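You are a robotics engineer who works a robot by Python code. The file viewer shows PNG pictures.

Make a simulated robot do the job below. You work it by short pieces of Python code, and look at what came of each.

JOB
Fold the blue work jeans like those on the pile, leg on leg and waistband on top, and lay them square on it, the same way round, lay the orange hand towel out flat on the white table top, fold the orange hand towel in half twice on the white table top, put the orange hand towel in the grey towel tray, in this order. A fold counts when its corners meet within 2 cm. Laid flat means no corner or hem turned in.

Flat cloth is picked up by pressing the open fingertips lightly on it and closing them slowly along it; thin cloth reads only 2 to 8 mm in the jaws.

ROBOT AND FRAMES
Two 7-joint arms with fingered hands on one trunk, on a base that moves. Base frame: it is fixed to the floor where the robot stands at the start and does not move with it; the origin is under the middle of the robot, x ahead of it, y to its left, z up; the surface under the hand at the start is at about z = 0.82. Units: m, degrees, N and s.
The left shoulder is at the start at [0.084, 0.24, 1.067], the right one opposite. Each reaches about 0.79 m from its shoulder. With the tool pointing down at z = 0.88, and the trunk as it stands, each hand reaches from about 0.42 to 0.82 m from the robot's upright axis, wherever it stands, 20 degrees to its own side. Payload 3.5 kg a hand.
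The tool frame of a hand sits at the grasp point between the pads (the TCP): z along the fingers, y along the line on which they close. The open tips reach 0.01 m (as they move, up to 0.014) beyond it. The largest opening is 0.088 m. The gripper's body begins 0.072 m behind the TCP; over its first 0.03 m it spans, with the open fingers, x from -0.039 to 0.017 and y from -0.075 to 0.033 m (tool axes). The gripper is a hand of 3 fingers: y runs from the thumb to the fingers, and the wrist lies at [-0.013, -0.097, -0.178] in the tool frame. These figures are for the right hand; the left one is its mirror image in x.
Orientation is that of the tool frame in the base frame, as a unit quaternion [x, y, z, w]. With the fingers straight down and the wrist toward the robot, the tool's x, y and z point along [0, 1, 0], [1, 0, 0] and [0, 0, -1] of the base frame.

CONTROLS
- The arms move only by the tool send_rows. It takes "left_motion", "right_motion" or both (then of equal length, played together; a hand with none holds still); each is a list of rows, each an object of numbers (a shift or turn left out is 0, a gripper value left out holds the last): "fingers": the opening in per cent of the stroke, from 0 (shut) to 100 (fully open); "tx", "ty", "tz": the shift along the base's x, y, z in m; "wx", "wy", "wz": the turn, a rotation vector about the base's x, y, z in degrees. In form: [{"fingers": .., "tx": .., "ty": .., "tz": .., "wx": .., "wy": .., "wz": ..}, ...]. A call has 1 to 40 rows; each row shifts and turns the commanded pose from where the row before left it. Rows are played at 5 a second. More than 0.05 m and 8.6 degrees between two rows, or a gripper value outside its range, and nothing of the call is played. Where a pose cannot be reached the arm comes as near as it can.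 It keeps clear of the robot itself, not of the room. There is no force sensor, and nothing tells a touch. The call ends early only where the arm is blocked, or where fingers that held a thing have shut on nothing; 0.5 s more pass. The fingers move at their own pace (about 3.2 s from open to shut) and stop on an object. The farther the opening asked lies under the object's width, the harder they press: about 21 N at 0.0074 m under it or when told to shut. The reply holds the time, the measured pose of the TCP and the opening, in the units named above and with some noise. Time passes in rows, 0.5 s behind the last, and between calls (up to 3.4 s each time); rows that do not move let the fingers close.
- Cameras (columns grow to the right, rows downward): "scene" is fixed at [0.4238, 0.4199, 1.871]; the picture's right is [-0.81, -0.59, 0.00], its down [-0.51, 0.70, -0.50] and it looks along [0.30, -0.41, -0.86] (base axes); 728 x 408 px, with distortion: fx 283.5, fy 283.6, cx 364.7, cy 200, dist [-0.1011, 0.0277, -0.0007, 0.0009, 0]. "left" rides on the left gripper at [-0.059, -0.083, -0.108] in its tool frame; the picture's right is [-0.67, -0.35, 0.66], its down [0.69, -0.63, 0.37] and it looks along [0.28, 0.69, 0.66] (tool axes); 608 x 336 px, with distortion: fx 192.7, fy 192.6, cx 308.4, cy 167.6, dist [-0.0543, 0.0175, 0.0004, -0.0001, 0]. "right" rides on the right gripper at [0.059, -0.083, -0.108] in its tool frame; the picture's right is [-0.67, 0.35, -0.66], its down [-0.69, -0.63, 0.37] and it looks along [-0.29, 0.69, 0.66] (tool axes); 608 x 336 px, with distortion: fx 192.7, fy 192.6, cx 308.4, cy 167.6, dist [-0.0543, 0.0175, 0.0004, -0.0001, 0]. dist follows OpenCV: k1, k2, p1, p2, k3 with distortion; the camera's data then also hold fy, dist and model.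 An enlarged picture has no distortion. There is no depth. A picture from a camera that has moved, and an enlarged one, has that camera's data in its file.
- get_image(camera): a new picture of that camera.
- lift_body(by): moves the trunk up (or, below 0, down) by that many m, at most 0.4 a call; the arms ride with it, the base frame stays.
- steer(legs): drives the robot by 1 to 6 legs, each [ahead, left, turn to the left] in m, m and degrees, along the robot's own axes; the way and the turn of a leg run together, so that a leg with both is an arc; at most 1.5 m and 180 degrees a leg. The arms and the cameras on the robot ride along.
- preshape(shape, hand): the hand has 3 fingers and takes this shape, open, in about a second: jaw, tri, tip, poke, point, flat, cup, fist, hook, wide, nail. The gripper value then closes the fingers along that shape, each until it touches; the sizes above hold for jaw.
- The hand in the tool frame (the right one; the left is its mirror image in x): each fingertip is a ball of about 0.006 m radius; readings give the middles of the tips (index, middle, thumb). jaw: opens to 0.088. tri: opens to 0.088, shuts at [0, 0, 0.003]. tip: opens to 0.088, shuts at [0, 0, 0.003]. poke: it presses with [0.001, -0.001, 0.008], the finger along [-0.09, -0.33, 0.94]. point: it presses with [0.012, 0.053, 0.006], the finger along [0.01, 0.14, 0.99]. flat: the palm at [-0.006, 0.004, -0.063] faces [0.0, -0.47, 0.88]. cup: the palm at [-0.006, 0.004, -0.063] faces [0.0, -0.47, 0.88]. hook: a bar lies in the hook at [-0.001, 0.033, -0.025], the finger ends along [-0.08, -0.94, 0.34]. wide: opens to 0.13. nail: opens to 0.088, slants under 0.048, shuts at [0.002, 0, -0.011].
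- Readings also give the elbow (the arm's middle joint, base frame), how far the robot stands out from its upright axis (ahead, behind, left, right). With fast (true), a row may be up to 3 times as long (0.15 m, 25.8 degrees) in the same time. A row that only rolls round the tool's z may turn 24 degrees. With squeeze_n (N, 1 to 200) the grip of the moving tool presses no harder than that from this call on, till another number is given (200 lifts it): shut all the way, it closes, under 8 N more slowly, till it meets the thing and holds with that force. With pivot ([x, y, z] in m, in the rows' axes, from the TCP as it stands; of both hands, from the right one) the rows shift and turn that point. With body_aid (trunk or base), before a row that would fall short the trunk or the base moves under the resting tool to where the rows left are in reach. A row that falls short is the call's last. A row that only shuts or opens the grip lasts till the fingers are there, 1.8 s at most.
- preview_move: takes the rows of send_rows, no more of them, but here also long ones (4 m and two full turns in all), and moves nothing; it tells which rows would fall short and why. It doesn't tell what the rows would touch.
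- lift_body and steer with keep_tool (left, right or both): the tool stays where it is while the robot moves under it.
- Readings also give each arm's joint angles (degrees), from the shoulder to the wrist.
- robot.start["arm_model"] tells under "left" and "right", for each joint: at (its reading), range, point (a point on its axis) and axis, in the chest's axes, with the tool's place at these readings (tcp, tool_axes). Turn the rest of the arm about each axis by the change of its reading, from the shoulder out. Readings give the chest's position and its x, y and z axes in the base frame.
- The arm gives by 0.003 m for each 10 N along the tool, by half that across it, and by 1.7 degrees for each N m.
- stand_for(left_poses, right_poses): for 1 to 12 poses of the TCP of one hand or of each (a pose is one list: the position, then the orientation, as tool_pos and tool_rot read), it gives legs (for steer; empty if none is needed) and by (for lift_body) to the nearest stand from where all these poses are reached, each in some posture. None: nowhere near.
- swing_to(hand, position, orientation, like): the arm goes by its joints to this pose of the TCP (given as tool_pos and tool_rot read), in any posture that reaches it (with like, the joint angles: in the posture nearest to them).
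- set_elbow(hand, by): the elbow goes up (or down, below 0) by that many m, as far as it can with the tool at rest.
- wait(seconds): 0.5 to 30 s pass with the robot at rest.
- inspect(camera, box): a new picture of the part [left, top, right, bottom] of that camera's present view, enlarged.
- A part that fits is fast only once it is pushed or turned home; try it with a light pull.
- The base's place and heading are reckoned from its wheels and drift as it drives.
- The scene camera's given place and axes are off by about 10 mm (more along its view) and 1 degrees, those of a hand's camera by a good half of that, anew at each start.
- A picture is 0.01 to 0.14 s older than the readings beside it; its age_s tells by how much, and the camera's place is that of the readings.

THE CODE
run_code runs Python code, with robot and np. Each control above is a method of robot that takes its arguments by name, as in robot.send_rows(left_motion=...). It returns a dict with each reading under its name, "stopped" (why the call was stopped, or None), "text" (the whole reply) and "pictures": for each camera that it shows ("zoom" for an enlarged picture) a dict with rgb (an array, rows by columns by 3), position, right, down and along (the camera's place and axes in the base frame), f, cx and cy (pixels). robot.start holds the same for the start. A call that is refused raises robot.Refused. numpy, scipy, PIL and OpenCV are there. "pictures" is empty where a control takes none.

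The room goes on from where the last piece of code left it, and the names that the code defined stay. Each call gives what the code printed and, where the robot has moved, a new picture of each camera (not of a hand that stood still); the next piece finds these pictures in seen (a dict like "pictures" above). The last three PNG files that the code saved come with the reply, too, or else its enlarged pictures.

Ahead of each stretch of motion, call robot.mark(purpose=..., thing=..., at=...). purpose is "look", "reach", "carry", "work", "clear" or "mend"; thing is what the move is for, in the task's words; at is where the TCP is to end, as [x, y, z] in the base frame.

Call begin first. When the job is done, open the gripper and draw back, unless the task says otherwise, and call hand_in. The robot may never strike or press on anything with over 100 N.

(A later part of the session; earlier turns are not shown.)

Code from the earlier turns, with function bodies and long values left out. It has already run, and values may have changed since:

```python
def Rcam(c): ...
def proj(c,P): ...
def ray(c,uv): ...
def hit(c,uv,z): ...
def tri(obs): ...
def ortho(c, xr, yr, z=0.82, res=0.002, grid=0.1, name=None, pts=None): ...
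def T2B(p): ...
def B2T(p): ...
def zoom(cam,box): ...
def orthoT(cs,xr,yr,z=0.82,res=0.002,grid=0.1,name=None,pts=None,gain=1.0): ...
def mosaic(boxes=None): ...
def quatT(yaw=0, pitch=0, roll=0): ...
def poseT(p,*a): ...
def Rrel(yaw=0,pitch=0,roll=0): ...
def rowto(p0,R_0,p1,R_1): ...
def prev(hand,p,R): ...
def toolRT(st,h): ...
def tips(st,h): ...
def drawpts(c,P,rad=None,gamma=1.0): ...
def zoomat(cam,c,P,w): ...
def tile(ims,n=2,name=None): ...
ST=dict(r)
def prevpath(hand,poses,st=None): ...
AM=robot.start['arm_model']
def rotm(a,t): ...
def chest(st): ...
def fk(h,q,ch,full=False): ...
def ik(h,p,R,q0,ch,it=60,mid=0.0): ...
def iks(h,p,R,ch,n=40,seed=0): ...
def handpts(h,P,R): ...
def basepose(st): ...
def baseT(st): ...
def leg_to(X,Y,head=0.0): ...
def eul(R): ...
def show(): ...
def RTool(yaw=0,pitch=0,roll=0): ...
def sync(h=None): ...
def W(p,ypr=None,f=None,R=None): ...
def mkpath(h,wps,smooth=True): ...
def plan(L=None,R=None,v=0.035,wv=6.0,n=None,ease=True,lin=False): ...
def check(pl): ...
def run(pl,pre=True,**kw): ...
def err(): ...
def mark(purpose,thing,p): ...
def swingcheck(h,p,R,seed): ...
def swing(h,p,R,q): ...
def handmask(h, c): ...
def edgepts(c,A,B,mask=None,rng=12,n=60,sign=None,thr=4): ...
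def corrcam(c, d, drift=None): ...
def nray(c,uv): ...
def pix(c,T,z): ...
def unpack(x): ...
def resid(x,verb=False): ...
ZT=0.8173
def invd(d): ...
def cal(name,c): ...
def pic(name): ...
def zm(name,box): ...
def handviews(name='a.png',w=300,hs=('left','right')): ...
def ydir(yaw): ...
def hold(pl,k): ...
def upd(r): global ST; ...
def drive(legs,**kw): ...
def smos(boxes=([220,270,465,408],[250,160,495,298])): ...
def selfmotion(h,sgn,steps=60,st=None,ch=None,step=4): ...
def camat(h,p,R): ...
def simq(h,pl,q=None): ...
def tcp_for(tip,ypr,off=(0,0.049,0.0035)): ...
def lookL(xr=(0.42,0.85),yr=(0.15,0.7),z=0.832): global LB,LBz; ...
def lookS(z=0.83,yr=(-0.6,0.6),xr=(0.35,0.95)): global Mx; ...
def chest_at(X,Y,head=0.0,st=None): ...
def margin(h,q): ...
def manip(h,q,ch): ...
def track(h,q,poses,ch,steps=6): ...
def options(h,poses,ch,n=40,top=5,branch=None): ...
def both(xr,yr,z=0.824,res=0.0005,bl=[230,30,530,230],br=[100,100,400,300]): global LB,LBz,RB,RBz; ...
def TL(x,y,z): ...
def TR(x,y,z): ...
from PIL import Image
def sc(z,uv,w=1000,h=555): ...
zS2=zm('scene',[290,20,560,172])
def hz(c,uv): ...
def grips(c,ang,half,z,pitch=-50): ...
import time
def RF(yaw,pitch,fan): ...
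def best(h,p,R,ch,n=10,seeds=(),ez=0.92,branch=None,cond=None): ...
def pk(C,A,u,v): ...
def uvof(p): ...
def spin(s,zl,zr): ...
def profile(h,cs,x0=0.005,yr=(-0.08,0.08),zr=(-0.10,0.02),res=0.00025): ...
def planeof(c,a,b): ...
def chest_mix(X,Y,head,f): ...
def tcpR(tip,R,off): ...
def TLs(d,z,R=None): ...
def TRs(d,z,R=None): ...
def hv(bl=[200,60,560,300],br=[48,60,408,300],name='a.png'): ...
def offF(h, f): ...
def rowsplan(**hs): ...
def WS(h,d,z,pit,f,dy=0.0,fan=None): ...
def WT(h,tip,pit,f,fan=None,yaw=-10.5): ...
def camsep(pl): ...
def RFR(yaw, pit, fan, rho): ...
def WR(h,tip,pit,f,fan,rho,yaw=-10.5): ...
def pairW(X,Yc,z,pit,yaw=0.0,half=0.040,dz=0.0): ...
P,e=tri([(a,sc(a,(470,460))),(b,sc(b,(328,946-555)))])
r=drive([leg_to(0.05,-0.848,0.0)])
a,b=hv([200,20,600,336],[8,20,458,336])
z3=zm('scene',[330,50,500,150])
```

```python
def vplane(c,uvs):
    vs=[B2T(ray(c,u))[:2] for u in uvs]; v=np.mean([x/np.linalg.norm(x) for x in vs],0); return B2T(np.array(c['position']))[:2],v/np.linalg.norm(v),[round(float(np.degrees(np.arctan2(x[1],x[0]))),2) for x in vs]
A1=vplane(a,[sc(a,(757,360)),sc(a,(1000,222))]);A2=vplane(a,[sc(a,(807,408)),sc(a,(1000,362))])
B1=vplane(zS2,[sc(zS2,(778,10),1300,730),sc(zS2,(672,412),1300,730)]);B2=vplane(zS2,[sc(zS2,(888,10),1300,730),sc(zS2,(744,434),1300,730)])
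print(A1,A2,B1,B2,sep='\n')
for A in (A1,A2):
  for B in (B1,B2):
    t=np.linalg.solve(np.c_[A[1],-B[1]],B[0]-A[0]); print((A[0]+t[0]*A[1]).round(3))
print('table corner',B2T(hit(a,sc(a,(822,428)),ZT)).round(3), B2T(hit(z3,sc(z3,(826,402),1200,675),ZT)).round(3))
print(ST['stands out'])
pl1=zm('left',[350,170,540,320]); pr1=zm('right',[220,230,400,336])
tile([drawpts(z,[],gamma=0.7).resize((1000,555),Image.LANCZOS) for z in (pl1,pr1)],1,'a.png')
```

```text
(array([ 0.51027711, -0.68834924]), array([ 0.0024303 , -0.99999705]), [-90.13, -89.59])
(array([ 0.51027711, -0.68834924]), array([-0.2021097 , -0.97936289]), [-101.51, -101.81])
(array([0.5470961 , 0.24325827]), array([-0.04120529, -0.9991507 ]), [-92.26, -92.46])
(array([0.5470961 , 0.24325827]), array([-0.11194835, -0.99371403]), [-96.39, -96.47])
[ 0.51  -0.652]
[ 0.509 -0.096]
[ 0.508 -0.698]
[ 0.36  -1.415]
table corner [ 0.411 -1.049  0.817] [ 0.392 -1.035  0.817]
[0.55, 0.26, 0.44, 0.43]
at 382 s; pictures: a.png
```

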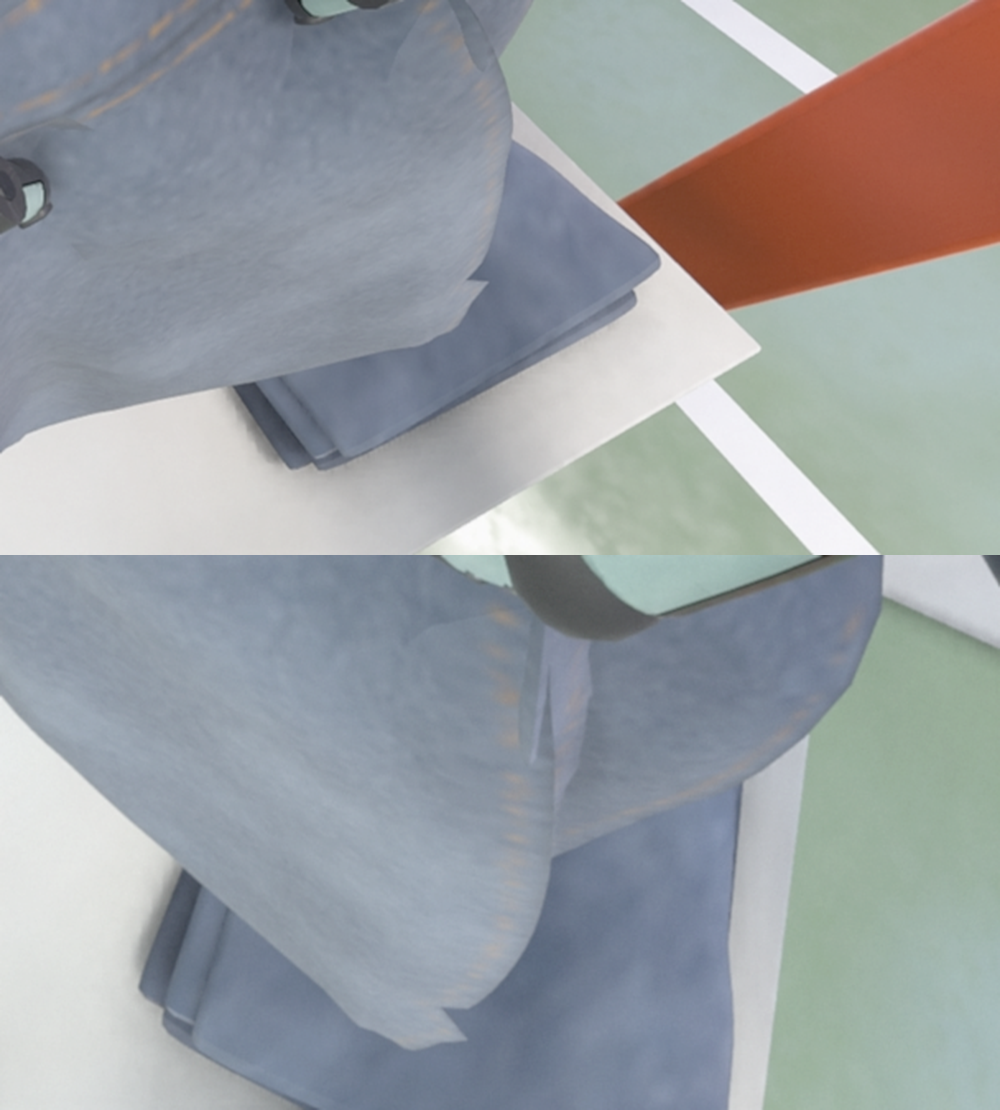

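```python
for nm,u,v in [('top NL',(341,456),(196,493)),('2nd NL',(327,469),(165,474)),('crotch top',(318,455),(170,458)),('low',(290,468),(140,432))]:
    P,e=tri([(pl1,sc(pl1,u)),(pr1,sc(pr1,v))]);print(nm,B2T(P).round(4),np.round(e,4))
for z in (0.865,0.875):
    print('z',z)
    print(' L: NL',B2T(hit(pl1,sc(pl1,(341,456)),z)).round(3),'NR',B2T(hit(pl1,sc(pl1,(661,262)),z)).round(3),'R edge',B2T(hit(pl1,sc(pl1,(513,140)),z)).round(3),'crotch',B2T(hit(pl1,sc(pl1,(318,455)),z)).round(3))
    print(' R: NL',B2T(hit(pr1,sc(pr1,(196,493)),z)).round(3),'R edge',[B2T(hit(pr1,sc(pr1,u),z)).round(3).tolist() for u in [(742,230),(728,400),(732,545)]])
    print(' S:',{k:B2T(hit(zS2,sc(zS2,u,1300,730),z)).round(3).tolist()[:2] for k,u in dict(NR=(705,420),NL=(680,562),WL=(338,524),WR=(379,408),KR=(420,383),crotch=(675,574)).items()})
print('table edge L',[B2T(hit(pl1,sc(pl1,u),ZT)).round(3).tolist() for u in [(760,348),(430,550),(513,103)]],'R',[B2T(hit(pr1,sc(pr1,u),ZT)).round(3).tolist() for u in [(808,185),(763,550)]])
print('table edge S',[B2T(hit(zS2,sc(zS2,u,1300,730),ZT)).round(3).tolist() for u in [(752,442),(703,725),(380,369)]])
```

```text
top NL [ 0.4618 -0.7815  0.8224] [0.0024 0.0024]
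2nd NL [ 0.4637 -0.7652  0.8496] [0.0006 0.0006]
crotch top [ 0.4707 -0.7641  0.8549] [0.0018 0.0018]
low [ 0.471  -0.7476  0.83  ] [0.0008 0.0008]
z 0.865
 L: NL [ 0.468 -0.774  0.865] NR [ 0.475 -1.011  0.865] R edge [ 0.572 -0.996  0.865] crotch [ 0.473 -0.763  0.865]
 R: NL [ 0.463 -0.78   0.865] R edge [[0.65, -0.99, 0.865], [0.577, -0.998, 0.865], [0.526, -1.011, 0.865]]
 S: {'NR': [0.454, -1.0], 'NL': [0.453, -0.769], 'WL': [0.824, -0.724], 'WR': [0.828, -0.917], 'KR': [0.791, -0.972], 'crotch': [0.455, -0.75]}
z 0.875
 L: NL [ 0.468 -0.773  0.875] NR [ 0.476 -1.005  0.875] R edge [ 0.571 -0.99   0.875] crotch [ 0.474 -0.761  0.875]
 R: NL [ 0.464 -0.779  0.875] R edge [[0.647, -0.986, 0.875], [0.575, -0.993, 0.875], [0.526, -1.006, 0.875]]
 S: {'NR': [0.455, -0.987], 'NL': [0.453, -0.759], 'WL': [0.821, -0.715], 'WR': [0.825, -0.906], 'KR': [0.789, -0.96], 'crotch': [0.456, -0.74]}
table edge L [[0.411, -1.048, 0.817], [0.406, -0.799, 0.817], [0.601, -1.046, 0.817]] R [[0.702, -1.047, 0.817], [0.531, -1.05, 0.817]]
table edge S [[0.39, -1.035, 0.817], [0.394, -0.596, 0.817], [0.858, -1.042, 0.817]]
at 382 s; pictures: none, as the robot has not moved
```

```python
PIL=(0.40,0.52,-1.29,-1.17)
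def pilclear(h,q,ch):
    P,Rt,pts,_=fk(h,q,ch,True); pts=B2T(np.vstack([pts,P]))
    S=np.concatenate([pts[i]+np.linspace(0,1,8)[:,None]*(pts[i+1]-pts[i]) for i in range(1,7)])
    dx=np.maximum(np.maximum(PIL[0]-S[:,0],S[:,0]-PIL[1]),0);dy=np.maximum(np.maximum(PIL[2]-S[:,1],S[:,1]-PIL[3]),0)
    return np.hypot(dx,dy).min()
def selfm(h,q,ch,steps=40,ds=4):
    p,R=fk(h,q,ch);out=[(0,np.array(q,float))];rg=np.array(AM[h]['range'])
    for sg in (1,-1):
        qq=np.array(q,float);prev=None
        for k in range(steps):
            P,Rt,pts,axs=fk(h,qq,ch,True);J=np.vstack([np.cross(axs,P-pts).T,0.25*axs.T]);nv=np.linalg.svd(J)[2][-1]
            if prev is None: nv*=sg*np.sign(nv[2])
            elif nv@prev<0: nv=-nv
            prev=nv; qq,e=ik(h,p,R,qq+ds*nv,ch)
            if e>1e-3 or margin(h,qq)<3: break
            out.append((sg*(k+1),qq.copy()))
    return [o[1] for o in sorted(out,key=lambda o:o[0])]
ch=chest(ST); q0=np.array(ST['right_joint angles']); print(pilclear('right',q0,ch))
for q in selfm('right',q0,ch)[::3]: print(q.round(),B2T(fk('right',q,ch,True)[2][3]).round(2),round(pilclear('right',q,ch),3))
```

```text
0.08534749753180955
[ 166.   52. -133.   92.  160.  -56.   73.] [ 0.27 -1.03  1.42] 0.187
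[ 163.   55. -126.   92.  154.  -59.   79.] [ 0.28 -1.05  1.41] 0.17
[ 158.   57. -119.   92.  149.  -63.   84.] [ 0.29 -1.06  1.4 ] 0.154
[ 153.   59. -112.   92.  144.  -67.   89.] [ 0.31 -1.07  1.39] 0.138
[ 148.   61. -104.   92.  140.  -72.   93.] [ 0.32 -1.08  1.38] 0.124
[143.  61. -96.  93. 137. -77.  97.] [ 0.33 -1.08  1.36] 0.111
[137.  61. -88.  93. 135. -82. 101.] [ 0.35 -1.09  1.35] 0.1
[132.  61. -80.  93. 132. -87. 105.] [ 0.36 -1.09  1.33] 0.091
[127.  60. -71.  92. 131. -93. 108.] [ 0.37 -1.09  1.32] 0.086
[122.  58. -64.  92. 129. -99. 112.] [ 0.39 -1.09  1.3 ] 0.085
[ 117.   56.  -56.   92.  128. -106.  115.] [ 0.4  -1.08  1.28] 0.088
[ 112.   53.  -48.   92.  127. -113.  119.] [ 0.41 -1.07  1.26] 0.095
[ 109.   49.  -41.   92.  127. -120.  123.] [ 0.42 -1.07  1.25] 0.105
[ 105.   46.  -35.   92.  127. -128.  127.] [ 0.43 -1.05  1.23] 0.116
[ 103.   42.  -29.   91.  128. -136.  131.] [ 0.44 -1.04  1.22] 0.13
[ 101.   38.  -24.   91.  129. -145.  136.] [ 0.45 -1.03  1.2 ] 0.143
[ 100.   35.  -20.   91.  132. -153.  142.] [ 0.45 -1.01  1.19] 0.156
at 382 s; pictures: none, as the robot has not moved
```

```python
STh=dict(ST)
STl=dict(ST)
def chest_f(X,Y,head,f):  # f=0: trunk as at 1.109, f=1: 0.93
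    return chest_mix(X,Y,head,f)
def bestq(h,w,ch,seed,cmin=0.10,ezmin=0.93):
    q,e=ik(h,w['p'],w['R'],seed,ch,it=80)
    if e>1e-3: return None
    b=None
    for qq in selfm(h,q,ch,steps=14,ds=9):
        el=B2T(fk(h,qq,ch,True)[2][3]); c=pilclear(h,qq,ch) if h=='right' else 1
        if el[2]<ezmin+ (0.03 if h=='right' else 0): continue
        s=min(margin(h,qq),25)/25+min(manip(h,qq,ch),0.07)/0.07+2*min(c,0.125)/0.125-0.002*np.abs(qq-seed).max()
        if b is None or s>b[0]: b=(s,qq,el,c)
    return b
def fmt(h,b,ch): return 'None' if b is None else 'm%d sv%.3f c%.3f %s %s'%(margin(h,b[1]),manip(h,b[1],ch),b[3],b[1].round().astype(int).tolist(),b[2].round(2).tolist())
stages=[pairW(0.52,-0.882,1.19,-5,15),pairW(0.68,-0.88,1.10,-15,8),pairW(0.79,-0.875,0.915,-30,4)]
qL=np.array(ST['left_joint angles']);qR=np.array(ST['right_joint angles'])
t0=time.time()
for base in [(0.07,-0.73,0),(0.10,-0.68,-15),(0.14,-0.66,-20),(0.18,-0.66,-20),(0.18,-0.62,-30),(0.18,-0.72,0),(0.18,-0.72,-10)]:
    print('BASE',base)
    for k,f in ((0,-0.1),(1,-0.1),(2,0.0),(2,0.6)):
        ch=chest_f(*base,f) if f>=0 else chest_at(*base,st=STh)
        print('  ',k,f,'L',fmt('left',bestq('left',stages[k][0],ch,qL),ch),'| R',fmt('right',bestq('right',stages[k][1],ch,qR),ch))
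print(time.time()-t0)
```

```text
BASE (0.07, -0.73, 0)
   0 -0.1 L m26 sv0.099 c1.000 [142, 38, -88, 100, 117, -81, 145] [0.36, -0.49, 1.37] | R m23 sv0.100 c0.055 [133, 92, -97, 111, 141, -70, 63] [0.25, -1.21, 1.29]
   1 -0.1 L m47 sv0.071 c1.000 [112, 24, -72, 60, 110, -82, 106] [0.44, -0.52, 1.22] | R m21 sv0.083 c0.121 [77, 32, 1, 71, 107, -142, 87] [0.44, -1.05, 1.08]
   2 0.0 L None | R None
   2 0.6 L None | R m16 sv0.011 c0.159 [115, 37, -79, 18, 148, -105, 53] [0.5, -1.0, 1.06]
BASE (0.1, -0.68, -15)
   0 -0.1 L m14 sv0.099 c1.000 [156, 43, -103, 108, 124, -78, 156] [0.4, -0.49, 1.41] | R m24 sv0.102 c0.066 [106, 75, -61, 101, 140, -83, 62] [0.25, -1.18, 1.25]
   1 -0.1 L m45 sv0.090 c1.000 [115, 44, -83, 83, 110, -79, 126] [0.52, -0.48, 1.26] | R m37 sv0.072 c0.132 [88, 25, -12, 56, 104, -126, 69] [0.4, -1.03, 1.11]
   2 0.0 L m23 sv0.023 c1.000 [98, 21, -74, 26, 122, -77, 78] [0.53, -0.58, 1.11] | R None
   2 0.6 L m53 sv0.070 c1.000 [105, 35, -50, 56, 110, -101, 106] [0.59, -0.53, 1.01] | R None
BASE (0.14, -0.66, -20)
   0 -0.1 L m7 sv0.101 c1.000 [163, 42, -107, 111, 129, -78, 162] [0.42, -0.5, 1.43] | R m21 sv0.103 c0.072 [105, 75, -59, 104, 142, -83, 60] [0.24, -1.17, 1.24]
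   1 -0.1 L m35 sv0.094 c1.000 [122, 50, -91, 95, 110, -76, 137] [0.57, -0.47, 1.29] | R m34 sv0.083 c0.129 [86, 25, -14, 63, 109, -129, 73] [0.41, -1.04, 1.1]
   2 0.0 L m57 sv0.070 c1.000 [89, 37, -66, 59, 107, -79, 102] [0.6, -0.51, 1.09] | R None
   2 0.6 L m42 sv0.085 c1.000 [114, 52, -77, 76, 122, -83, 113] [0.64, -0.49, 1.07] | R None
BASE (0.18, -0.66, -20)
   0 -0.1 L m3 sv0.105 c1.000 [164, 41, -102, 114, 132, -82, 169] [0.45, -0.5, 1.43] | R m18 sv0.106 c0.069 [110, 83, -64, 112, 146, -79, 59] [0.24, -1.18, 1.26]
   1 -0.1 L m28 sv0.093 c1.000 [130, 50, -98, 103, 111, -72, 143] [0.59, -0.47, 1.32] | R m20 sv0.100 c0.125 [79, 24, -8, 77, 117, -143, 88] [0.44, -1.04, 1.07]
   2 0.0 L m53 sv0.077 c1.000 [96, 44, -81, 74, 110, -69, 109] [0.65, -0.49, 1.13] | R None
   2 0.6 L m44 sv0.093 c1.000 [115, 56, -78, 87, 120, -81, 121] [0.68, -0.47, 1.08] | R m37 sv0.047 c0.137 [108, 27, -46, 39, 124, -115, 66] [0.51, -1.03, 1.02]
BASE (0.18, -0.62, -30)
   0 -0.1 L m1 sv0.103 c1.000 [169, 40, -111, 113, 136, -81, 170] [0.46, -0.51, 1.44] | R m23 sv0.108 c0.079 [89, 56, -30, 98, 141, -109, 71] [0.27, -1.13, 1.17]
   1 -0.1 L m25 sv0.088 c1.000 [139, 55, -112, 106, 113, -66, 147] [0.6, -0.48, 1.35] | R m42 sv0.076 c0.136 [91, 23, -24, 57, 115, -121, 63] [0.39, -1.02, 1.13]
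   2 0.0 L m55 sv0.081 c1.000 [94, 54, -82, 81, 108, -67, 117] [0.68, -0.47, 1.14] | R None
   2 0.6 L m45 sv0.097 c1.000 [113, 66, -79, 93, 118, -81, 127] [0.71, -0.46, 1.08] | R None
BASE (0.18, -0.72, 0)
   0 -0.1 L m11 sv0.101 c1.000 [158, 38, -91, 113, 126, -77, 158] [0.41, -0.5, 1.42] | R m13 sv0.116 c0.031 [155, 108, -108, 130, 144, -78, 74] [0.29, -1.23, 1.26]
   1 -0.1 L m43 sv0.088 c1.000 [125, 34, -87, 91, 112, -71, 128] [0.53, -0.48, 1.29] | R m27 sv0.114 c0.033 [64, 51, -7, 103, 129, -137, 106] [0.49, -1.14, 1.06]
   2 0.0 L m33 sv0.058 c1.000 [89, 11, -47, 47, 94, -91, 94] [0.56, -0.55, 1.06] | R m30 sv0.081 c0.131 [65, 27, -2, 66, 96, -133, 81] [0.53, -1.04, 0.98]
   2 0.6 L m32 sv0.072 c1.000 [125, 31, -88, 66, 132, -75, 101] [0.61, -0.51, 1.1] | R m35 sv0.099 c0.059 [85, 56, -30, 81, 128, -122, 95] [0.56, -1.13, 0.97]
BASE (0.18, -0.72, -10)
   0 -0.1 L m8 sv0.105 c1.000 [162, 45, -97, 119, 128, -79, 164] [0.43, -0.5, 1.43] | R m19 sv0.101 c0.052 [148, 93, -105, 124, 145, -65, 63] [0.26, -1.22, 1.31]
   1 -0.1 L m35 sv0.095 c1.000 [124, 48, -89, 102, 110, -74, 137] [0.56, -0.47, 1.3] | R m25 sv0.117 c0.057 [74, 36, -12, 93, 123, -139, 101] [0.47, -1.11, 1.06]
   2 0.0 L m50 sv0.074 c1.000 [97, 37, -80, 69, 113, -70, 101] [0.61, -0.5, 1.12] | R m43 sv0.056 c0.125 [80, 22, -23, 46, 97, -113, 66] [0.51, -1.05, 1.04]
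   2 0.6 L m44 sv0.092 c1.000 [112, 47, -71, 82, 119, -86, 116] [0.65, -0.48, 1.06] | R m38 sv0.089 c0.077 [94, 37, -31, 66, 121, -126, 90] [0.55, -1.1, 0.97]
2.283977746963501
at 382 s; pictures: none, as the robot has not moved
```

```python
def stage(s):
    X=0.52+0.27*s; z=1.19-0.275*s+0.03*np.sin(np.pi*s)
    return pairW(X,-0.882+0.007*s,z,-5-25*s,15-11*s)
def bestq(h,w,ch,seed,ezmin=0.93):
    q,e=ik(h,w['p'],w['R'],seed,ch,it=80)
    if e>1e-3: return None
    b=None
    for qq in selfm(h,q,ch,steps=22,ds=8):
        el=B2T(fk(h,qq,ch,True)[2][3]); c=pilclear(h,qq,ch) if h=='right' else 1
        if el[2]<ezmin+ (0.03 if h=='right' else 0) and el[0]>0.33: continue
        if margin(h,qq)<12: continue
        s=min(margin(h,qq),22)/22*0.5+min(manip(h,qq,ch),0.07)/0.07*0.5+3*min(c,0.13)/0.13-0.001*np.abs(qq-seed).max()
        if b is None or s>b[0]: b=(s,qq,el,c)
    return b
qRl=np.array([77,32,1,71,107,-142,87.])
for Yb,hd in [(-0.73,0),(-0.70,0),(-0.70,-6)]:
    print('Y',Yb,'head',hd)
    for s in (0,0.25,0.5,0.75,1.0):
        row=[]
        for Xb in (-0.08,-0.03,0.02,0.07,0.11,0.15,0.18):
            ch=chest_at(Xb,Yb,hd,st=STh); wl,wr=stage(s)
            bl=ik('left',wl['p'],wl['R'],qL,ch,it=80); br=bestq('right',wr,ch,qRl)
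            okl=bl[1]<1e-3 and bl[0][3]>25
            row.append(('%.3f/%02d'%(br[3],br[1][3]) if br else '   -    ')+('  ' if okl else 'xL'))
        print('  s',s,*row)
```

```text
Y -0.73 head 0
  s 0 0.128/69   0.097/84   0.073/99   0.059/110   0.047/118   0.034/126   0.025/131  
  s 0.25 0.131/38   0.132/64   0.098/81   0.058/95   0.040/105   0.017/113   0.009/120  
  s 0.5    -    xL 0.139/22xL 0.133/58   0.118/77   0.077/89   0.058/100   0.039/108  
  s 0.75    -    xL    -    xL    -    xL 0.131/48   0.133/67   0.120/81   0.096/90  
  s 1.0    -    xL    -    xL    -    xL    -    xL    -    xL 0.134/48xL 0.132/62  
Y -0.7 head 0
  s 0 0.130/67   0.107/83   0.083/97   0.069/108   0.059/117   0.047/124   0.043/121  
  s 0.25 0.132/36xL 0.133/62   0.111/80   0.073/94   0.055/103   0.032/112   0.016/118  
  s 0.5    -    xL    -    xL 0.135/56   0.122/76   0.092/88   0.064/99   0.053/106  
  s 0.75    -    xL    -    xL    -    xL 0.130/46xL 0.147/65   0.135/80   0.101/89  
  s 1.0    -    xL    -    xL    -    xL    -    xL    -    xL 0.137/46xL 0.150/61  
Y -0.7 head -6
  s 0 0.138/58   0.119/76   0.089/90   0.078/104   0.068/112   0.058/120   0.051/125  
  s 0.25    -       0.134/52   0.133/72   0.086/88   0.067/98   0.041/107   0.032/114  
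  s 0.5    -    xL    -    xL 0.133/44   0.135/67   0.108/81   0.077/93   0.066/101  
  s 0.75    -    xL    -    xL    -    xL 0.145/27   0.138/55   0.134/72   0.117/82  
  s 1.0    -    xL    -    xL    -    xL    -    xL    -    xL 0.159/26   0.134/50
at 382 s; pictures: none, as the robot has not moved
```

```python
mark('carry','blue work jeans',(0.52,-0.882,1.22))
r=drive([leg_to(-0.035,-0.712,-1.0)],keep_tool='both'); print(r['stopped']); sync(); show(); print(ST['stands out'])
def simc(pl):
    ch=chest(ST); return [(round(pilclear('right',o[0],ch),3),int(margin('right',o[0])),o[3]) for o in simq('right',pl)]
wl,wr=pairW(0.525,-0.882,1.225,-5,15)
pl=plan(L=[wl],R=[wr],v=0.02,wv=3); print(check(pl)); print(simc(pl)); print(simq('right',pl)[-1],simq('left',pl)[-1])
ch=chest(ST); q0=np.array(ST['right_joint angles'])
for q in selfm('right',q0,ch)[::3]:
    qq=simq('right',pl,q)[-1][0]; print(q.round(),B2T(fk('right',q,ch,True)[2][3]).round(2),'->',qq,round(pilclear('right',qq,ch),3))
```

```text
None
t 384.8 base (array([-0.0353, -0.7096]), np.float64(-0.9)) chest z 1.1293
left [ 0.5717 -0.6806  1.2532] ypr [  4.4  -9.1 -27.4] gap 0.0023 q [119, 46, -64, 63, 125, -96, 90] elb [ 0.31 -0.41  1.28] 
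    tips [[-0.0027, 0.0062, 0.0033], [0.0096, 0.0068, 0.0042], [0.0011, -0.0118, 0.0026]]
right [ 0.5746 -0.7608  1.255 ] ypr [-6.7 -8.9 25.9] gap 0.0312 q [121, 46, -67, 61, 126, -96, 88] elb [ 0.3  -1.01  1.29] 
    tips [[0.0054, 0.0335, 0.0059], [-0.0103, 0.0128, 0.0065], [0.0027, -0.0075, -0.0004]]
[0.66, 0.26, 0.38, 0.37]
['every row is in reach']
[(np.float64(0.18), 38, np.float64(0.0)), (np.float64(0.171), 37, np.float64(0.0)), (np.float64(0.156), 36, np.float64(0.0)), (np.float64(0.145), 35, np.float64(0.0)), (np.float64(0.131), 34, np.float64(0.0)), (np.float64(0.116), 33, np.float64(0.0)), (np.float64(0.107), 32, np.float64(0.0)), (np.float64(0.096), 30, np.float64(0.0)), (np.float64(0.089), 29, np.float64(0.0)), (np.float64(0.084), 27, np.float64(0.0)), (np.float64(0.079), 27, np.float64(0.0001))]
(array([105.,  69., -56.,  75., 137., -96.,  62.]), array([ 0.25, -1.14,  1.24]), np.float64(0.447), np.float64(0.0001)) (array([130.,  28., -75.,  68., 114., -92., 126.]), array([ 0.3 , -0.52,  1.31]), np.float64(0.469), np.float64(0.0001))
[ 145.   44. -119.   61.  160.  -69.   65.] [ 0.25 -0.99  1.37] -> [ 139.   71. -114.   76.  161.  -71.   39.] 0.104
[ 142.   46. -111.   61.  154.  -72.   70.] [ 0.25 -1.    1.36] -> [ 134.   72. -106.   76.  156.  -74.   43.] 0.099
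[ 138.   47. -103.   61.  148.  -75.   74.] [ 0.26 -1.    1.35] -> [129.  73. -97.  76. 152. -78.  47.] 0.094
[134.  48. -95.  61. 142. -79.  77.] [ 0.27 -1.01  1.34] -> [123.  73. -88.  76. 148. -81.  50.] 0.09
[130.  48. -87.  61. 137. -84.  81.] [ 0.28 -1.01  1.32] -> [118.  73. -79.  76. 145. -85.  54.] 0.086
[126.  47. -78.  61. 132. -89.  84.] [ 0.29 -1.02  1.31] -> [112.  72. -69.  76. 141. -89.  57.] 0.083
[122.  46. -70.  61. 128. -94.  87.] [ 0.3  -1.02  1.29] -> [107.  70. -60.  75. 138. -94.  61.] 0.08
[118.  44. -61.  61. 124. -99.  90.] [ 0.31 -1.01  1.28] -> [ 102.   67.  -50.   75.  135. -100.   65.] 0.08
[ 115.   42.  -53.   61.  120. -105.   93.] [ 0.31 -1.01  1.26] -> [  97.   64.  -41.   75.  132. -106.   69.] 0.078
[ 112.   40.  -44.   61.  116. -111.   95.] [ 0.32 -1.    1.25] -> [  94.   60.  -31.   75.  130. -114.   73.] 0.079
[ 109.   36.  -36.   61.  112. -117.   97.] [ 0.33 -0.99  1.24] -> [  91.   56.  -23.   75.  127. -121.   77.] 0.081
[ 107.   33.  -28.   61.  108. -123.   99.] [ 0.33 -0.98  1.22] -> [  89.   51.  -15.   74.  126. -130.   81.] 0.088
[ 105.   29.  -20.   60.  104. -130.  101.] [ 0.34 -0.97  1.21] -> [  88.   47.   -8.   74.  125. -138.   86.] 0.095
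[ 104.   25.  -12.   60.  100. -136.  102.] [ 0.34 -0.95  1.2 ] -> [  88.   42.   -2.   74.  126. -147.   91.] 0.111
[ 103.   20.   -4.   60.   96. -143.  104.] [ 0.34 -0.93  1.19] -> [  88.   39.    3.   74.  127. -155.   96.] 0.118
[ 103.   16.    4.   60.   91. -149.  104.] [ 0.34 -0.91  1.19] -> [  88.   36.    6.   74.  130. -163.  101.] 0.129
[ 104.   11.   12.   60.   86. -154.  104.] [ 0.34 -0.89  1.18] -> [  88.   36.    7.   74.  131. -164.  102.] 0.127
[ 105.    7.   20.   60.   79. -158.  102.] [ 0.34 -0.88  1.18] -> [  88.   36.    7.   74.  131. -164.  102.] 0.127
[ 107.    3.   28.   61.   71. -159.   99.] [ 0.33 -0.86  1.19] -> [  88.   36.    7.   74.  131. -164.  102.] 0.127
[ 108.    0.   34.   61.   63. -159.   94.] [ 0.33 -0.84  1.19] -> [ 124.   -0.   88.   76.   18. -164.   38.] 0.141
at 386 s; pictures: scene
```

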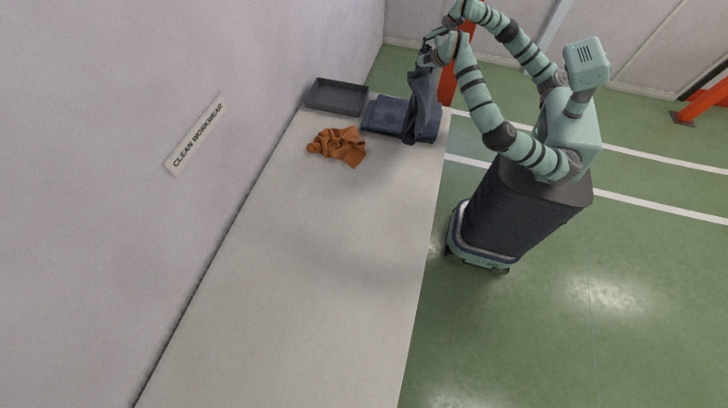

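```python
r=upd(robot.set_elbow(hand='right',by=-0.085)); print(r['stopped']); print(ST['right_joint angles'],B2T(np.array(ST['right_elbow'])).round(3)); err()
pl=plan(L=[wl],R=[wr],v=0.018,wv=3); c=simc(pl); print(c[-1],check(pl))
if min(x[0] for x in c)>0.095:
    run(pl,pre=False); show(); print(pilclear('right',np.array(ST['right_joint angles']),chest(ST)))
    a,b=hv([250,60,608,336],[100,120,458,336])
    z3=zm('scene',[330,30,500,150]); drawpts(z3,[],gamma=0.6).resize((1200,675),Image.LANCZOS).save('b.png')
```

```text
None
[104.7, 27.6, -17.9, 60.4, 102.8, -131.5, 101.3] [ 0.336 -0.96   1.209]
left meas-cmd mm [ 0.8  0.4 -0.9]
right meas-cmd mm [ 1.2  0.9 -1.1]
(np.float64(0.099), 23, np.float64(0.0)) ['every row is in reach']
t 391.3 base (array([-0.0352, -0.7096]), np.float64(-0.9)) chest z 1.1295
left [ 0.5146 -0.8447  1.2248] ypr [ 17.5  -5.7 -27.8] gap 0.0023 q [130, 28, -75, 68, 114, -93, 127] elb [ 0.3  -0.51  1.31] 
    tips [[-0.0027, 0.0062, 0.0033], [0.0096, 0.0068, 0.0042], [0.0011, -0.0118, 0.0026]]
right [ 0.5348 -0.9208  1.2241] ypr [ 9.4 -5.5 26.2] gap 0.031 q [88, 46, -6, 76, 126, -141, 88] elb [ 0.31 -1.08  1.15] 
    tips [[0.0054, 0.0335, 0.0059], [-0.0101, 0.0124, 0.0061], [0.0031, -0.007, 0.0]]
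0.09662404154751801
at 393 s; pictures: scene, right, left, a.png, b.png
```

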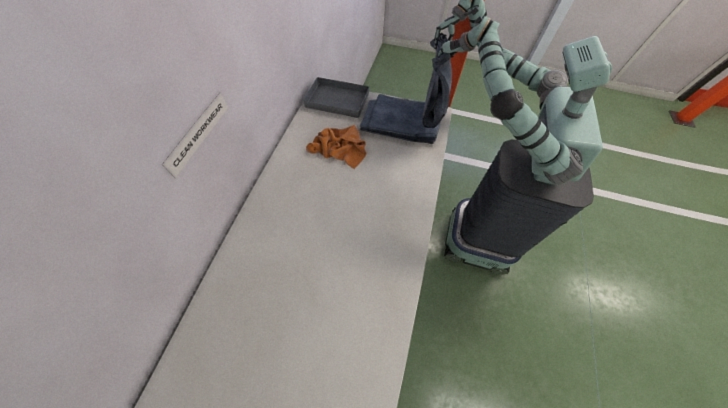

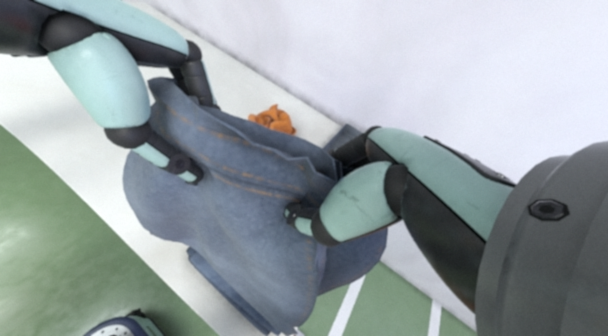

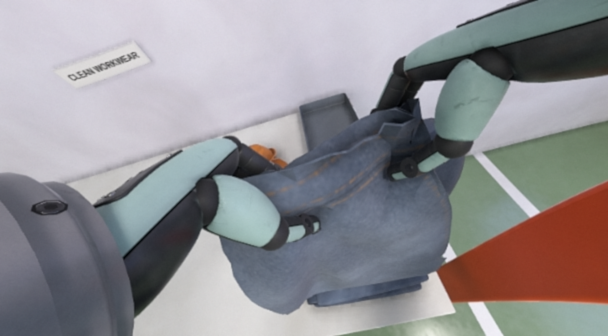

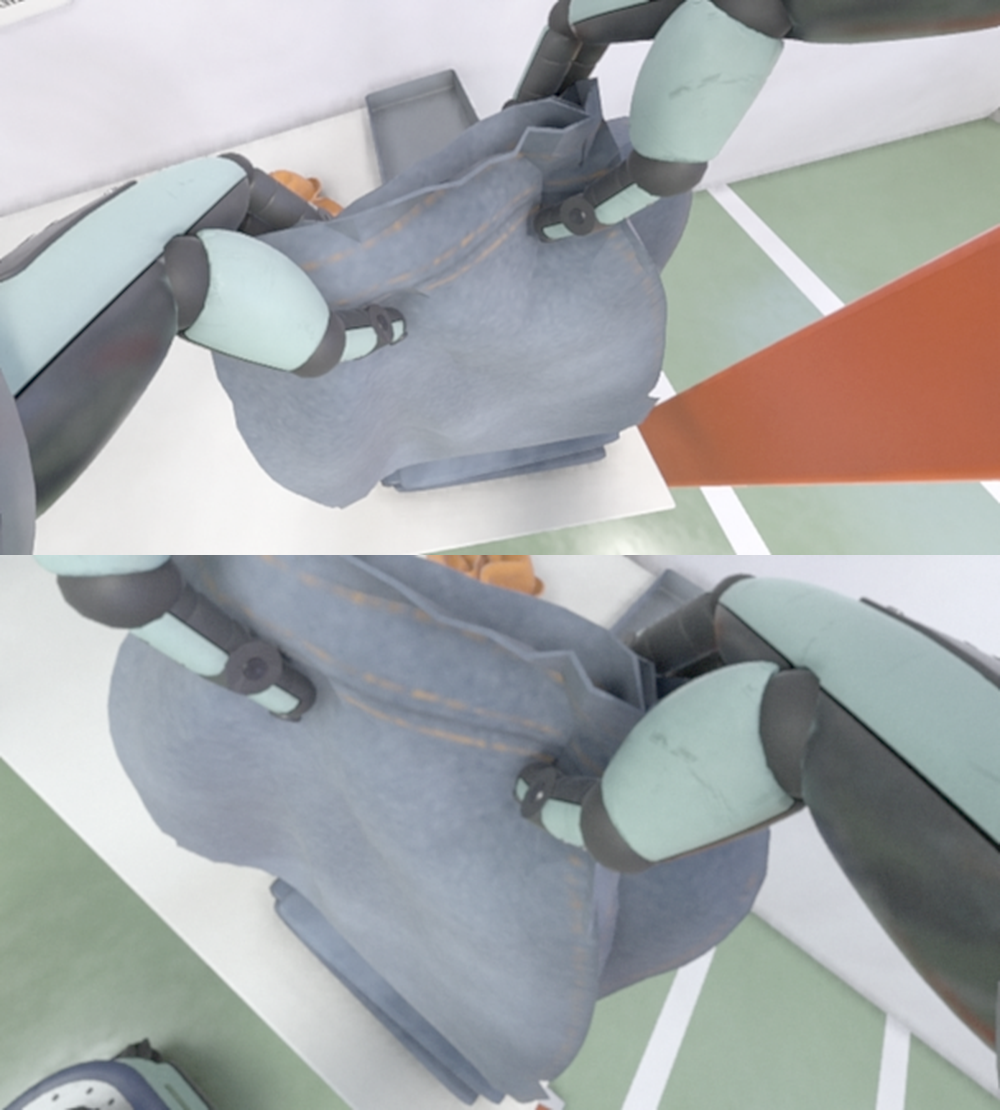

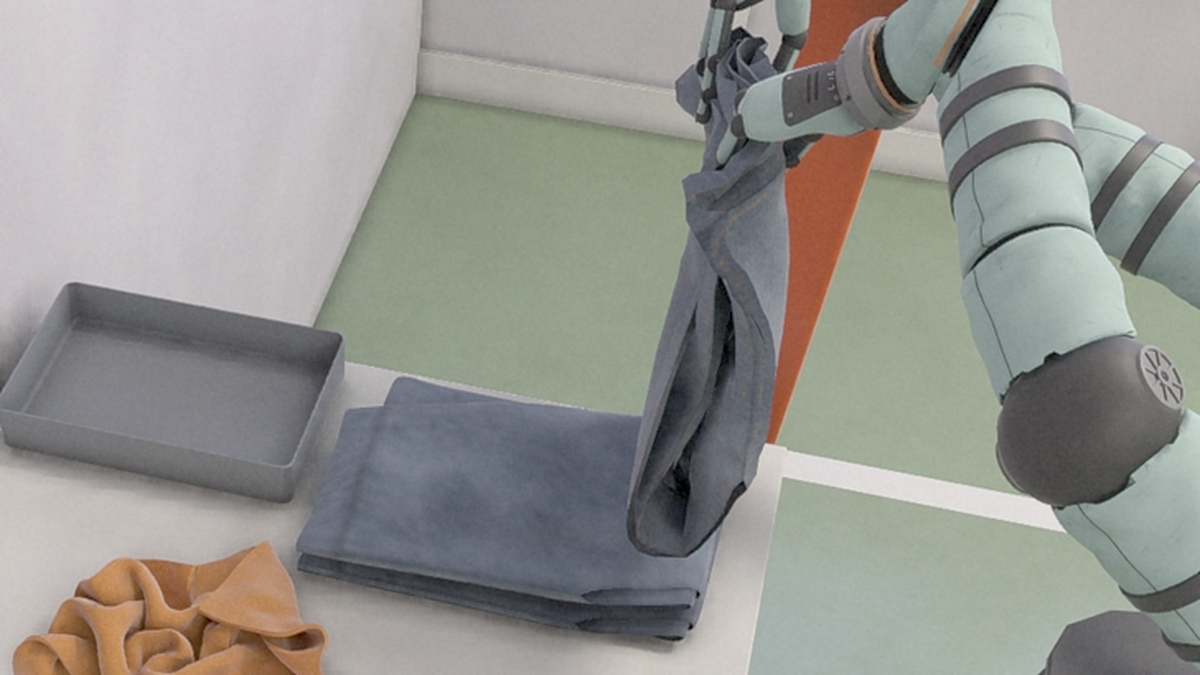

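```python
def hitY(c,uv,Y):
    p=B2T(np.array(c['position']));v=B2T(ray(c,uv));return p+v*(Y-p[1])/v[1]
P,e=tri([(a,sc(a,(658,398))),(b,sc(b,(546,1080-555)))]);print('notch',B2T(P).round(4),np.round(e,4))
for z in (0.90,0.92,0.94,0.96): print(z,'L',B2T(hit(a,sc(a,(645,420)),z)).round(3),'R',B2T(hit(b,sc(b,(520,1101-555)),z)).round(3),'Lnotch',B2T(hit(a,sc(a,(658,398)),z)).round(3),'Rnotch',B2T(hit(b,sc(b,(546,525)),z)).round(3))
for Y in (-0.72,-0.74,-0.76): print(Y,[hitY(z3,sc(z3,u,1200,675),Y).round(3).tolist() for u in [(683,556),(635,543),(745,487)]])
print('pile L',[B2T(hit(a,sc(a,u),0.865)).round(3).tolist() for u in [(402,484),(620,436)]],'R',[B2T(hit(b,sc(b,u),0.865)).round(3).tolist() for u in [(281,900-555),(500,1098-555)]])
print('table corner',B2T(hit(a,sc(a,(675,506)),ZT)).round(3))
print('left belly',[B2T(hit(a,sc(a,(390,462)),z)).round(3).tolist() for z in (0.9,0.95)],[B2T(hit(b,sc(b,(272,873-555)),z)).round(3).tolist() for z in (0.9,0.95)])
A3=vplane(a,[sc(a,(660,405)),sc(a,(1000,226))]);A4=vplane(a,[sc(a,(670,486)),sc(a,(1000,480))]);print(A3,A4)
for A,B in ((A1,A3),(A2,A4),(A3,B1),(A4,B2)):
    t=np.linalg.solve(np.c_[A[1],-B[1]],B[0]-A[0]); print((A[0]+t[0]*A[1]).round(3))
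```

```text
notch [ 0.4884 -1.0051  1.0128] [0.0038 0.0038]
0.9 L [ 0.48  -1.029  0.9  ] R [ 0.481 -1.019  0.9  ] Lnotch [ 0.496 -1.051  0.9  ] Rnotch [ 0.501 -1.029  0.9  ]
0.92 L [ 0.479 -1.022  0.92 ] R [ 0.48  -1.015  0.92 ] Lnotch [ 0.494 -1.043  0.92 ] Rnotch [ 0.5   -1.024  0.92 ]
0.94 L [ 0.478 -1.015  0.94 ] R [ 0.48  -1.012  0.94 ] Lnotch [ 0.492 -1.035  0.94 ] Rnotch [ 0.498 -1.02   0.94 ]
0.96 L [ 0.476 -1.008  0.96 ] R [ 0.479 -1.008  0.96 ] Lnotch [ 0.49  -1.027  0.96 ] Rnotch [ 0.496 -1.016  0.96 ]
-0.72 [[0.481, -0.72, 0.949], [0.523, -0.72, 0.953], [0.45, -0.72, 1.033]]
-0.74 [[0.48, -0.74, 0.93], [0.523, -0.74, 0.934], [0.448, -0.74, 1.016]]
-0.76 [[0.479, -0.76, 0.911], [0.522, -0.76, 0.915], [0.446, -0.76, 0.998]]
pile L [[0.467, -0.774, 0.865], [0.473, -1.011, 0.865]] R [[0.467, -0.771, 0.865], [0.475, -1.012, 0.865]]
table corner [ 0.41  -1.046  0.817]
left belly [[0.486, -0.771, 0.9], [0.482, -0.782, 0.95]] [[0.476, -0.761, 0.9], [0.475, -0.78, 0.95]]
(array([ 0.44886228, -0.86757685]), array([ 0.22776943, -0.9737151 ]), [-77.16, -76.51]) (array([ 0.44886228, -0.86757685]), array([-0.1252575 , -0.99212427]), [-97.2, -97.19])
[ 0.511 -1.135]
[ 0.41  -1.172]
[ 0.493 -1.058]
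[ 0.199 -2.847]
at 393 s; pictures: none, as the robot has not moved
```

```python
PIL=(0.405,0.515,-1.27,-1.16)
mark('carry','blue work jeans',(0.505,-0.885,1.125))
r=drive([leg_to(-0.06,-0.7096,-0.9)]); print(r['stopped']); sync(); 
ws=[pairW(0.50,-0.885,1.165,-5,19),pairW(0.508,-0.885,1.125,-7,17)]
pl=plan(L=[w[0] for w in ws],R=[w[1] for w in ws],v=0.014,wv=2); c=simc(pl); print(c[0],c[-1],check(pl))
if min(x[0] for x in c)>0.09:
    run(pl,pre=False); show(); print(pilclear('right',np.array(ST['right_joint angles']),chest(ST)))
    a,b=hv([250,60,608,336],[100,120,458,336])
    z3=zm('scene',[350,40,480,150]); drawpts(z3,[],gamma=0.6).resize((1200,675),Image.LANCZOS).save('b.png')
```

```text
None
(np.float64(0.102), 24, np.float64(0.0001)) (np.float64(0.103), 27, np.float64(0.0)) ['every row is in reach']
t 397.4 base (array([-0.0563, -0.7078]), np.float64(-0.6)) chest z 1.1295
left [ 0.4991 -0.8469  1.1237] ypr [ 20.5  -8.  -27.7] gap 0.0023 q [121, 27, -79, 77, 104, -85, 134] elb [ 0.3  -0.51  1.27] 
    tips [[-0.0027, 0.0062, 0.0033], [0.0096, 0.0068, 0.0042], [0.0011, -0.0118, 0.0026]]
right [ 0.5222 -0.9229  1.123 ] ypr [10.6 -7.8 26. ] gap 0.0308 q [73, 40, 0, 82, 117, -137, 80] elb [ 0.28 -1.07  1.07] 
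    tips [[0.0054, 0.0335, 0.0059], [-0.0101, 0.0124, 0.0061], [0.0031, -0.007, 0.0]]
0.09969714853795439
at 398 s; pictures: scene, right, left, a.png, b.png
```

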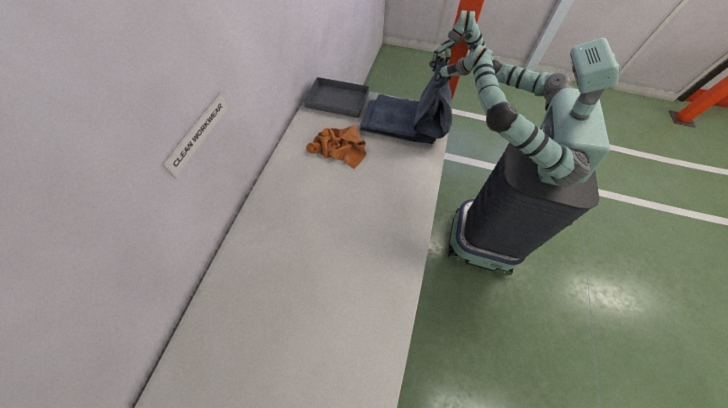

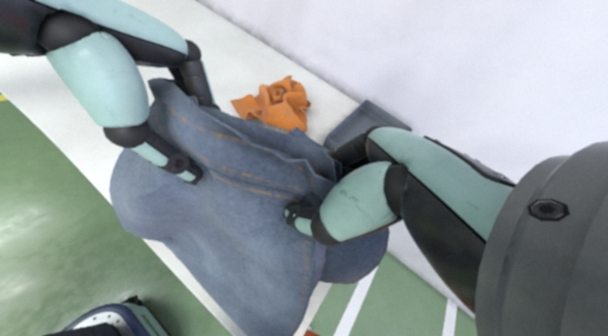

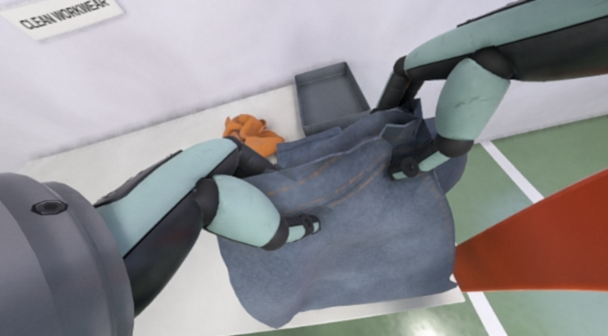

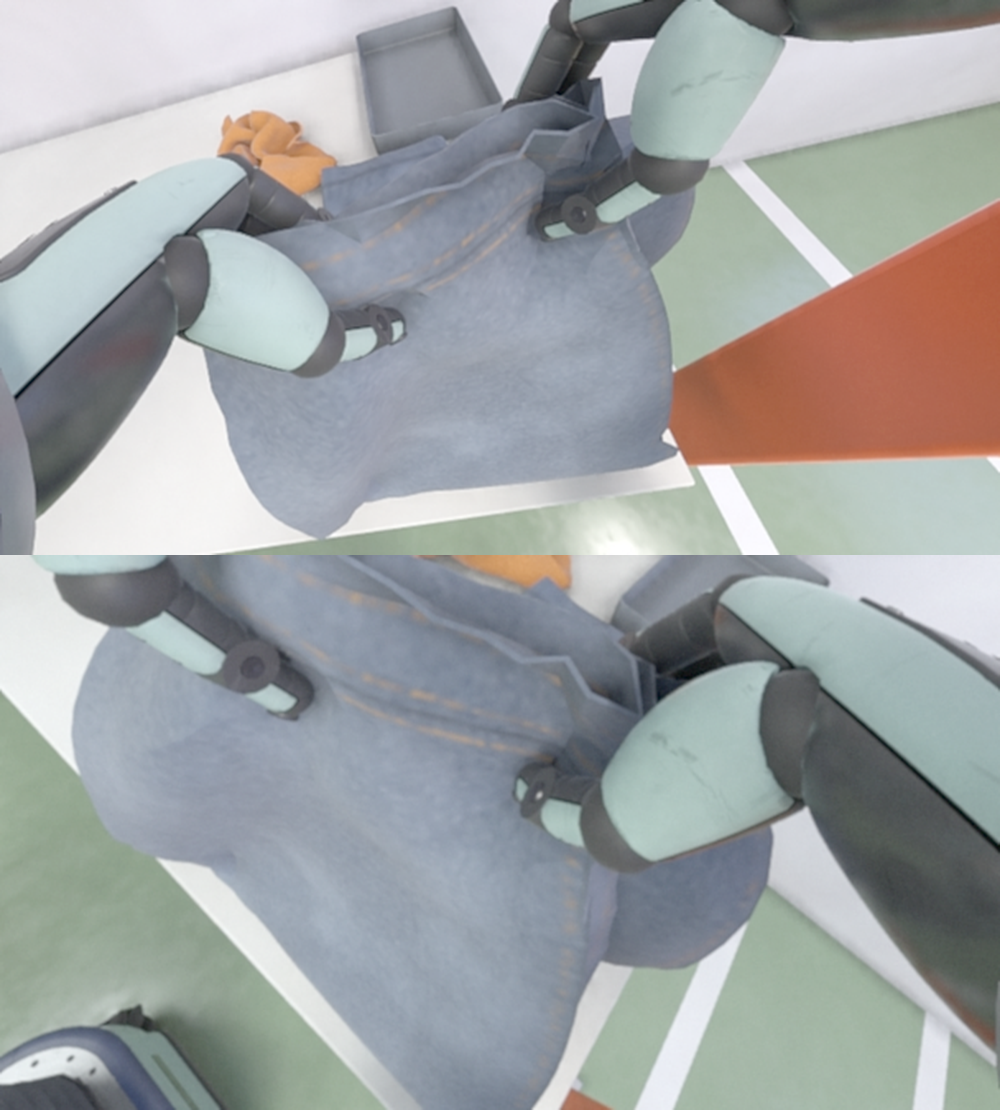

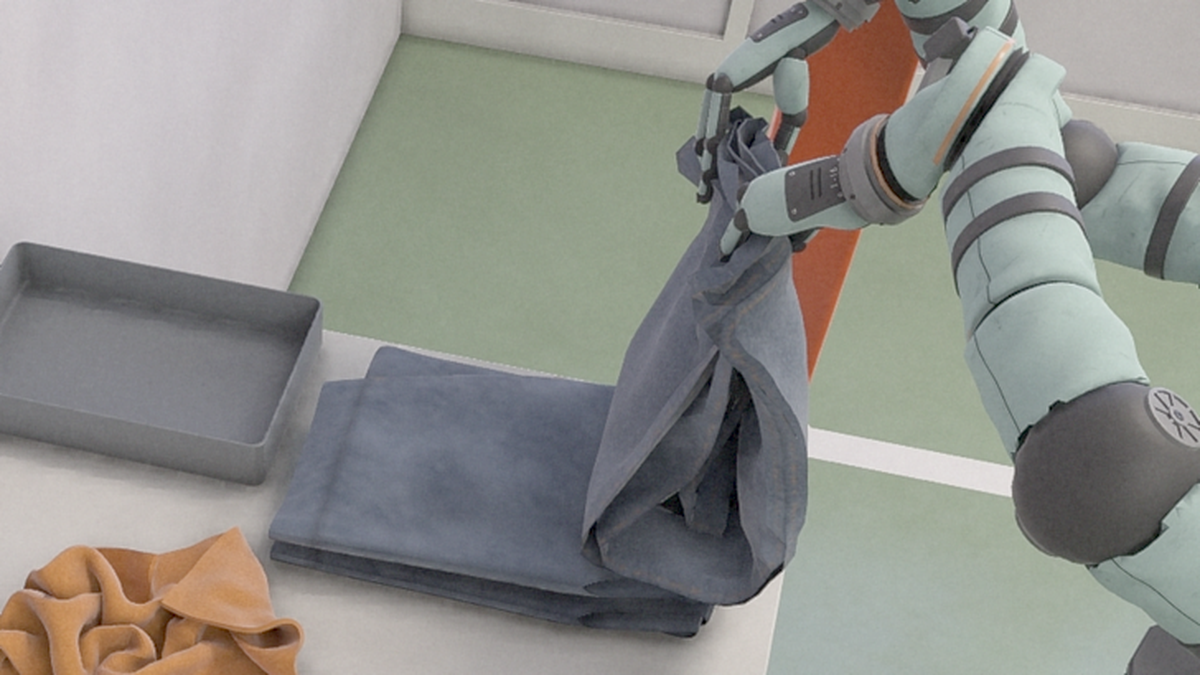

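```python
def side(): 
    global z3
    z3=zm('scene',[350,50,470,150]); drawpts(z3,[],gamma=0.55).resize((1200,675),Image.LANCZOS).save('b.png')
mark('carry','blue work jeans',(0.60,-0.883,1.07))
r=drive([leg_to(0.012,-0.7078,-0.6)]); print(r['stopped']); sync(); 
ws=[pairW(0.603,-0.883,1.065,-12,12)]
pl=plan(L=[w[0] for w in ws],R=[w[1] for w in ws],v=0.014,wv=2); c=simc(pl); print(c[0],c[-1],check(pl))
if min(x[0] for x in c)>0.09:
    run(pl,pre=False); show(); print(pilclear('right',np.array(ST['right_joint angles']),chest(ST)))
    a,b=hv([250,60,608,336],[100,120,458,336]); side()
```

```text
None
(np.float64(0.09), 27, np.float64(0.0002)) (np.float64(0.101), 30, np.float64(0.0)) ['every row is in reach']
at 400 s; pictures: scene, right, left
```

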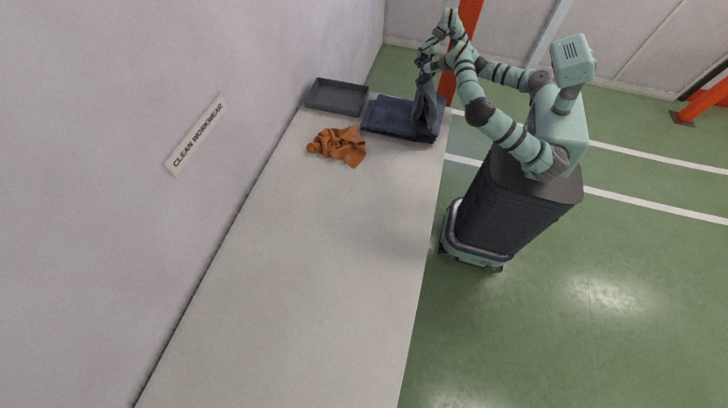

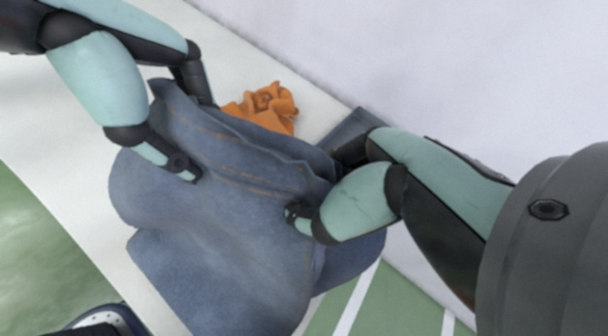

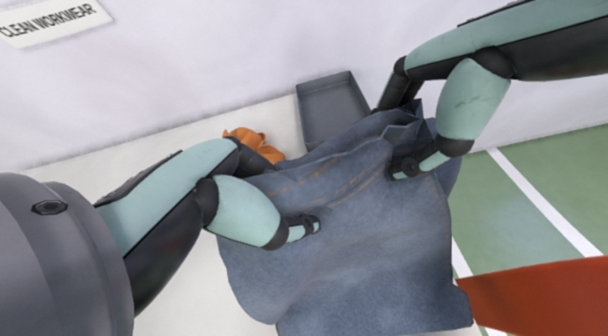

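```python
side(); a,b=hv([250,160,608,336],[100,160,458,336]); show()
```

```text
t 399.4 base (array([ 0.0067, -0.7104]), np.float64(-0.6)) chest z 1.1295
left [ 0.569  -0.8469  1.1235] ypr [ 20.7  -8.  -27.7] gap 0.0023 q [121, 27, -79, 77, 104, -85, 135] elb [ 0.37 -0.51  1.27] 
    tips [[-0.0027, 0.0062, 0.0033], [0.0096, 0.0068, 0.0042], [0.0011, -0.0118, 0.0026]]
right [ 0.5921 -0.923   1.123 ] ypr [10.6 -7.9 25.8] gap 0.0308 q [73, 40, -1, 82, 117, -137, 80] elb [ 0.35 -1.08  1.08] 
    tips [[0.0054, 0.0335, 0.0059], [-0.0101, 0.0124, 0.0061], [0.0031, -0.007, 0.0]]
at 403 s; pictures: b.png, a.png
```

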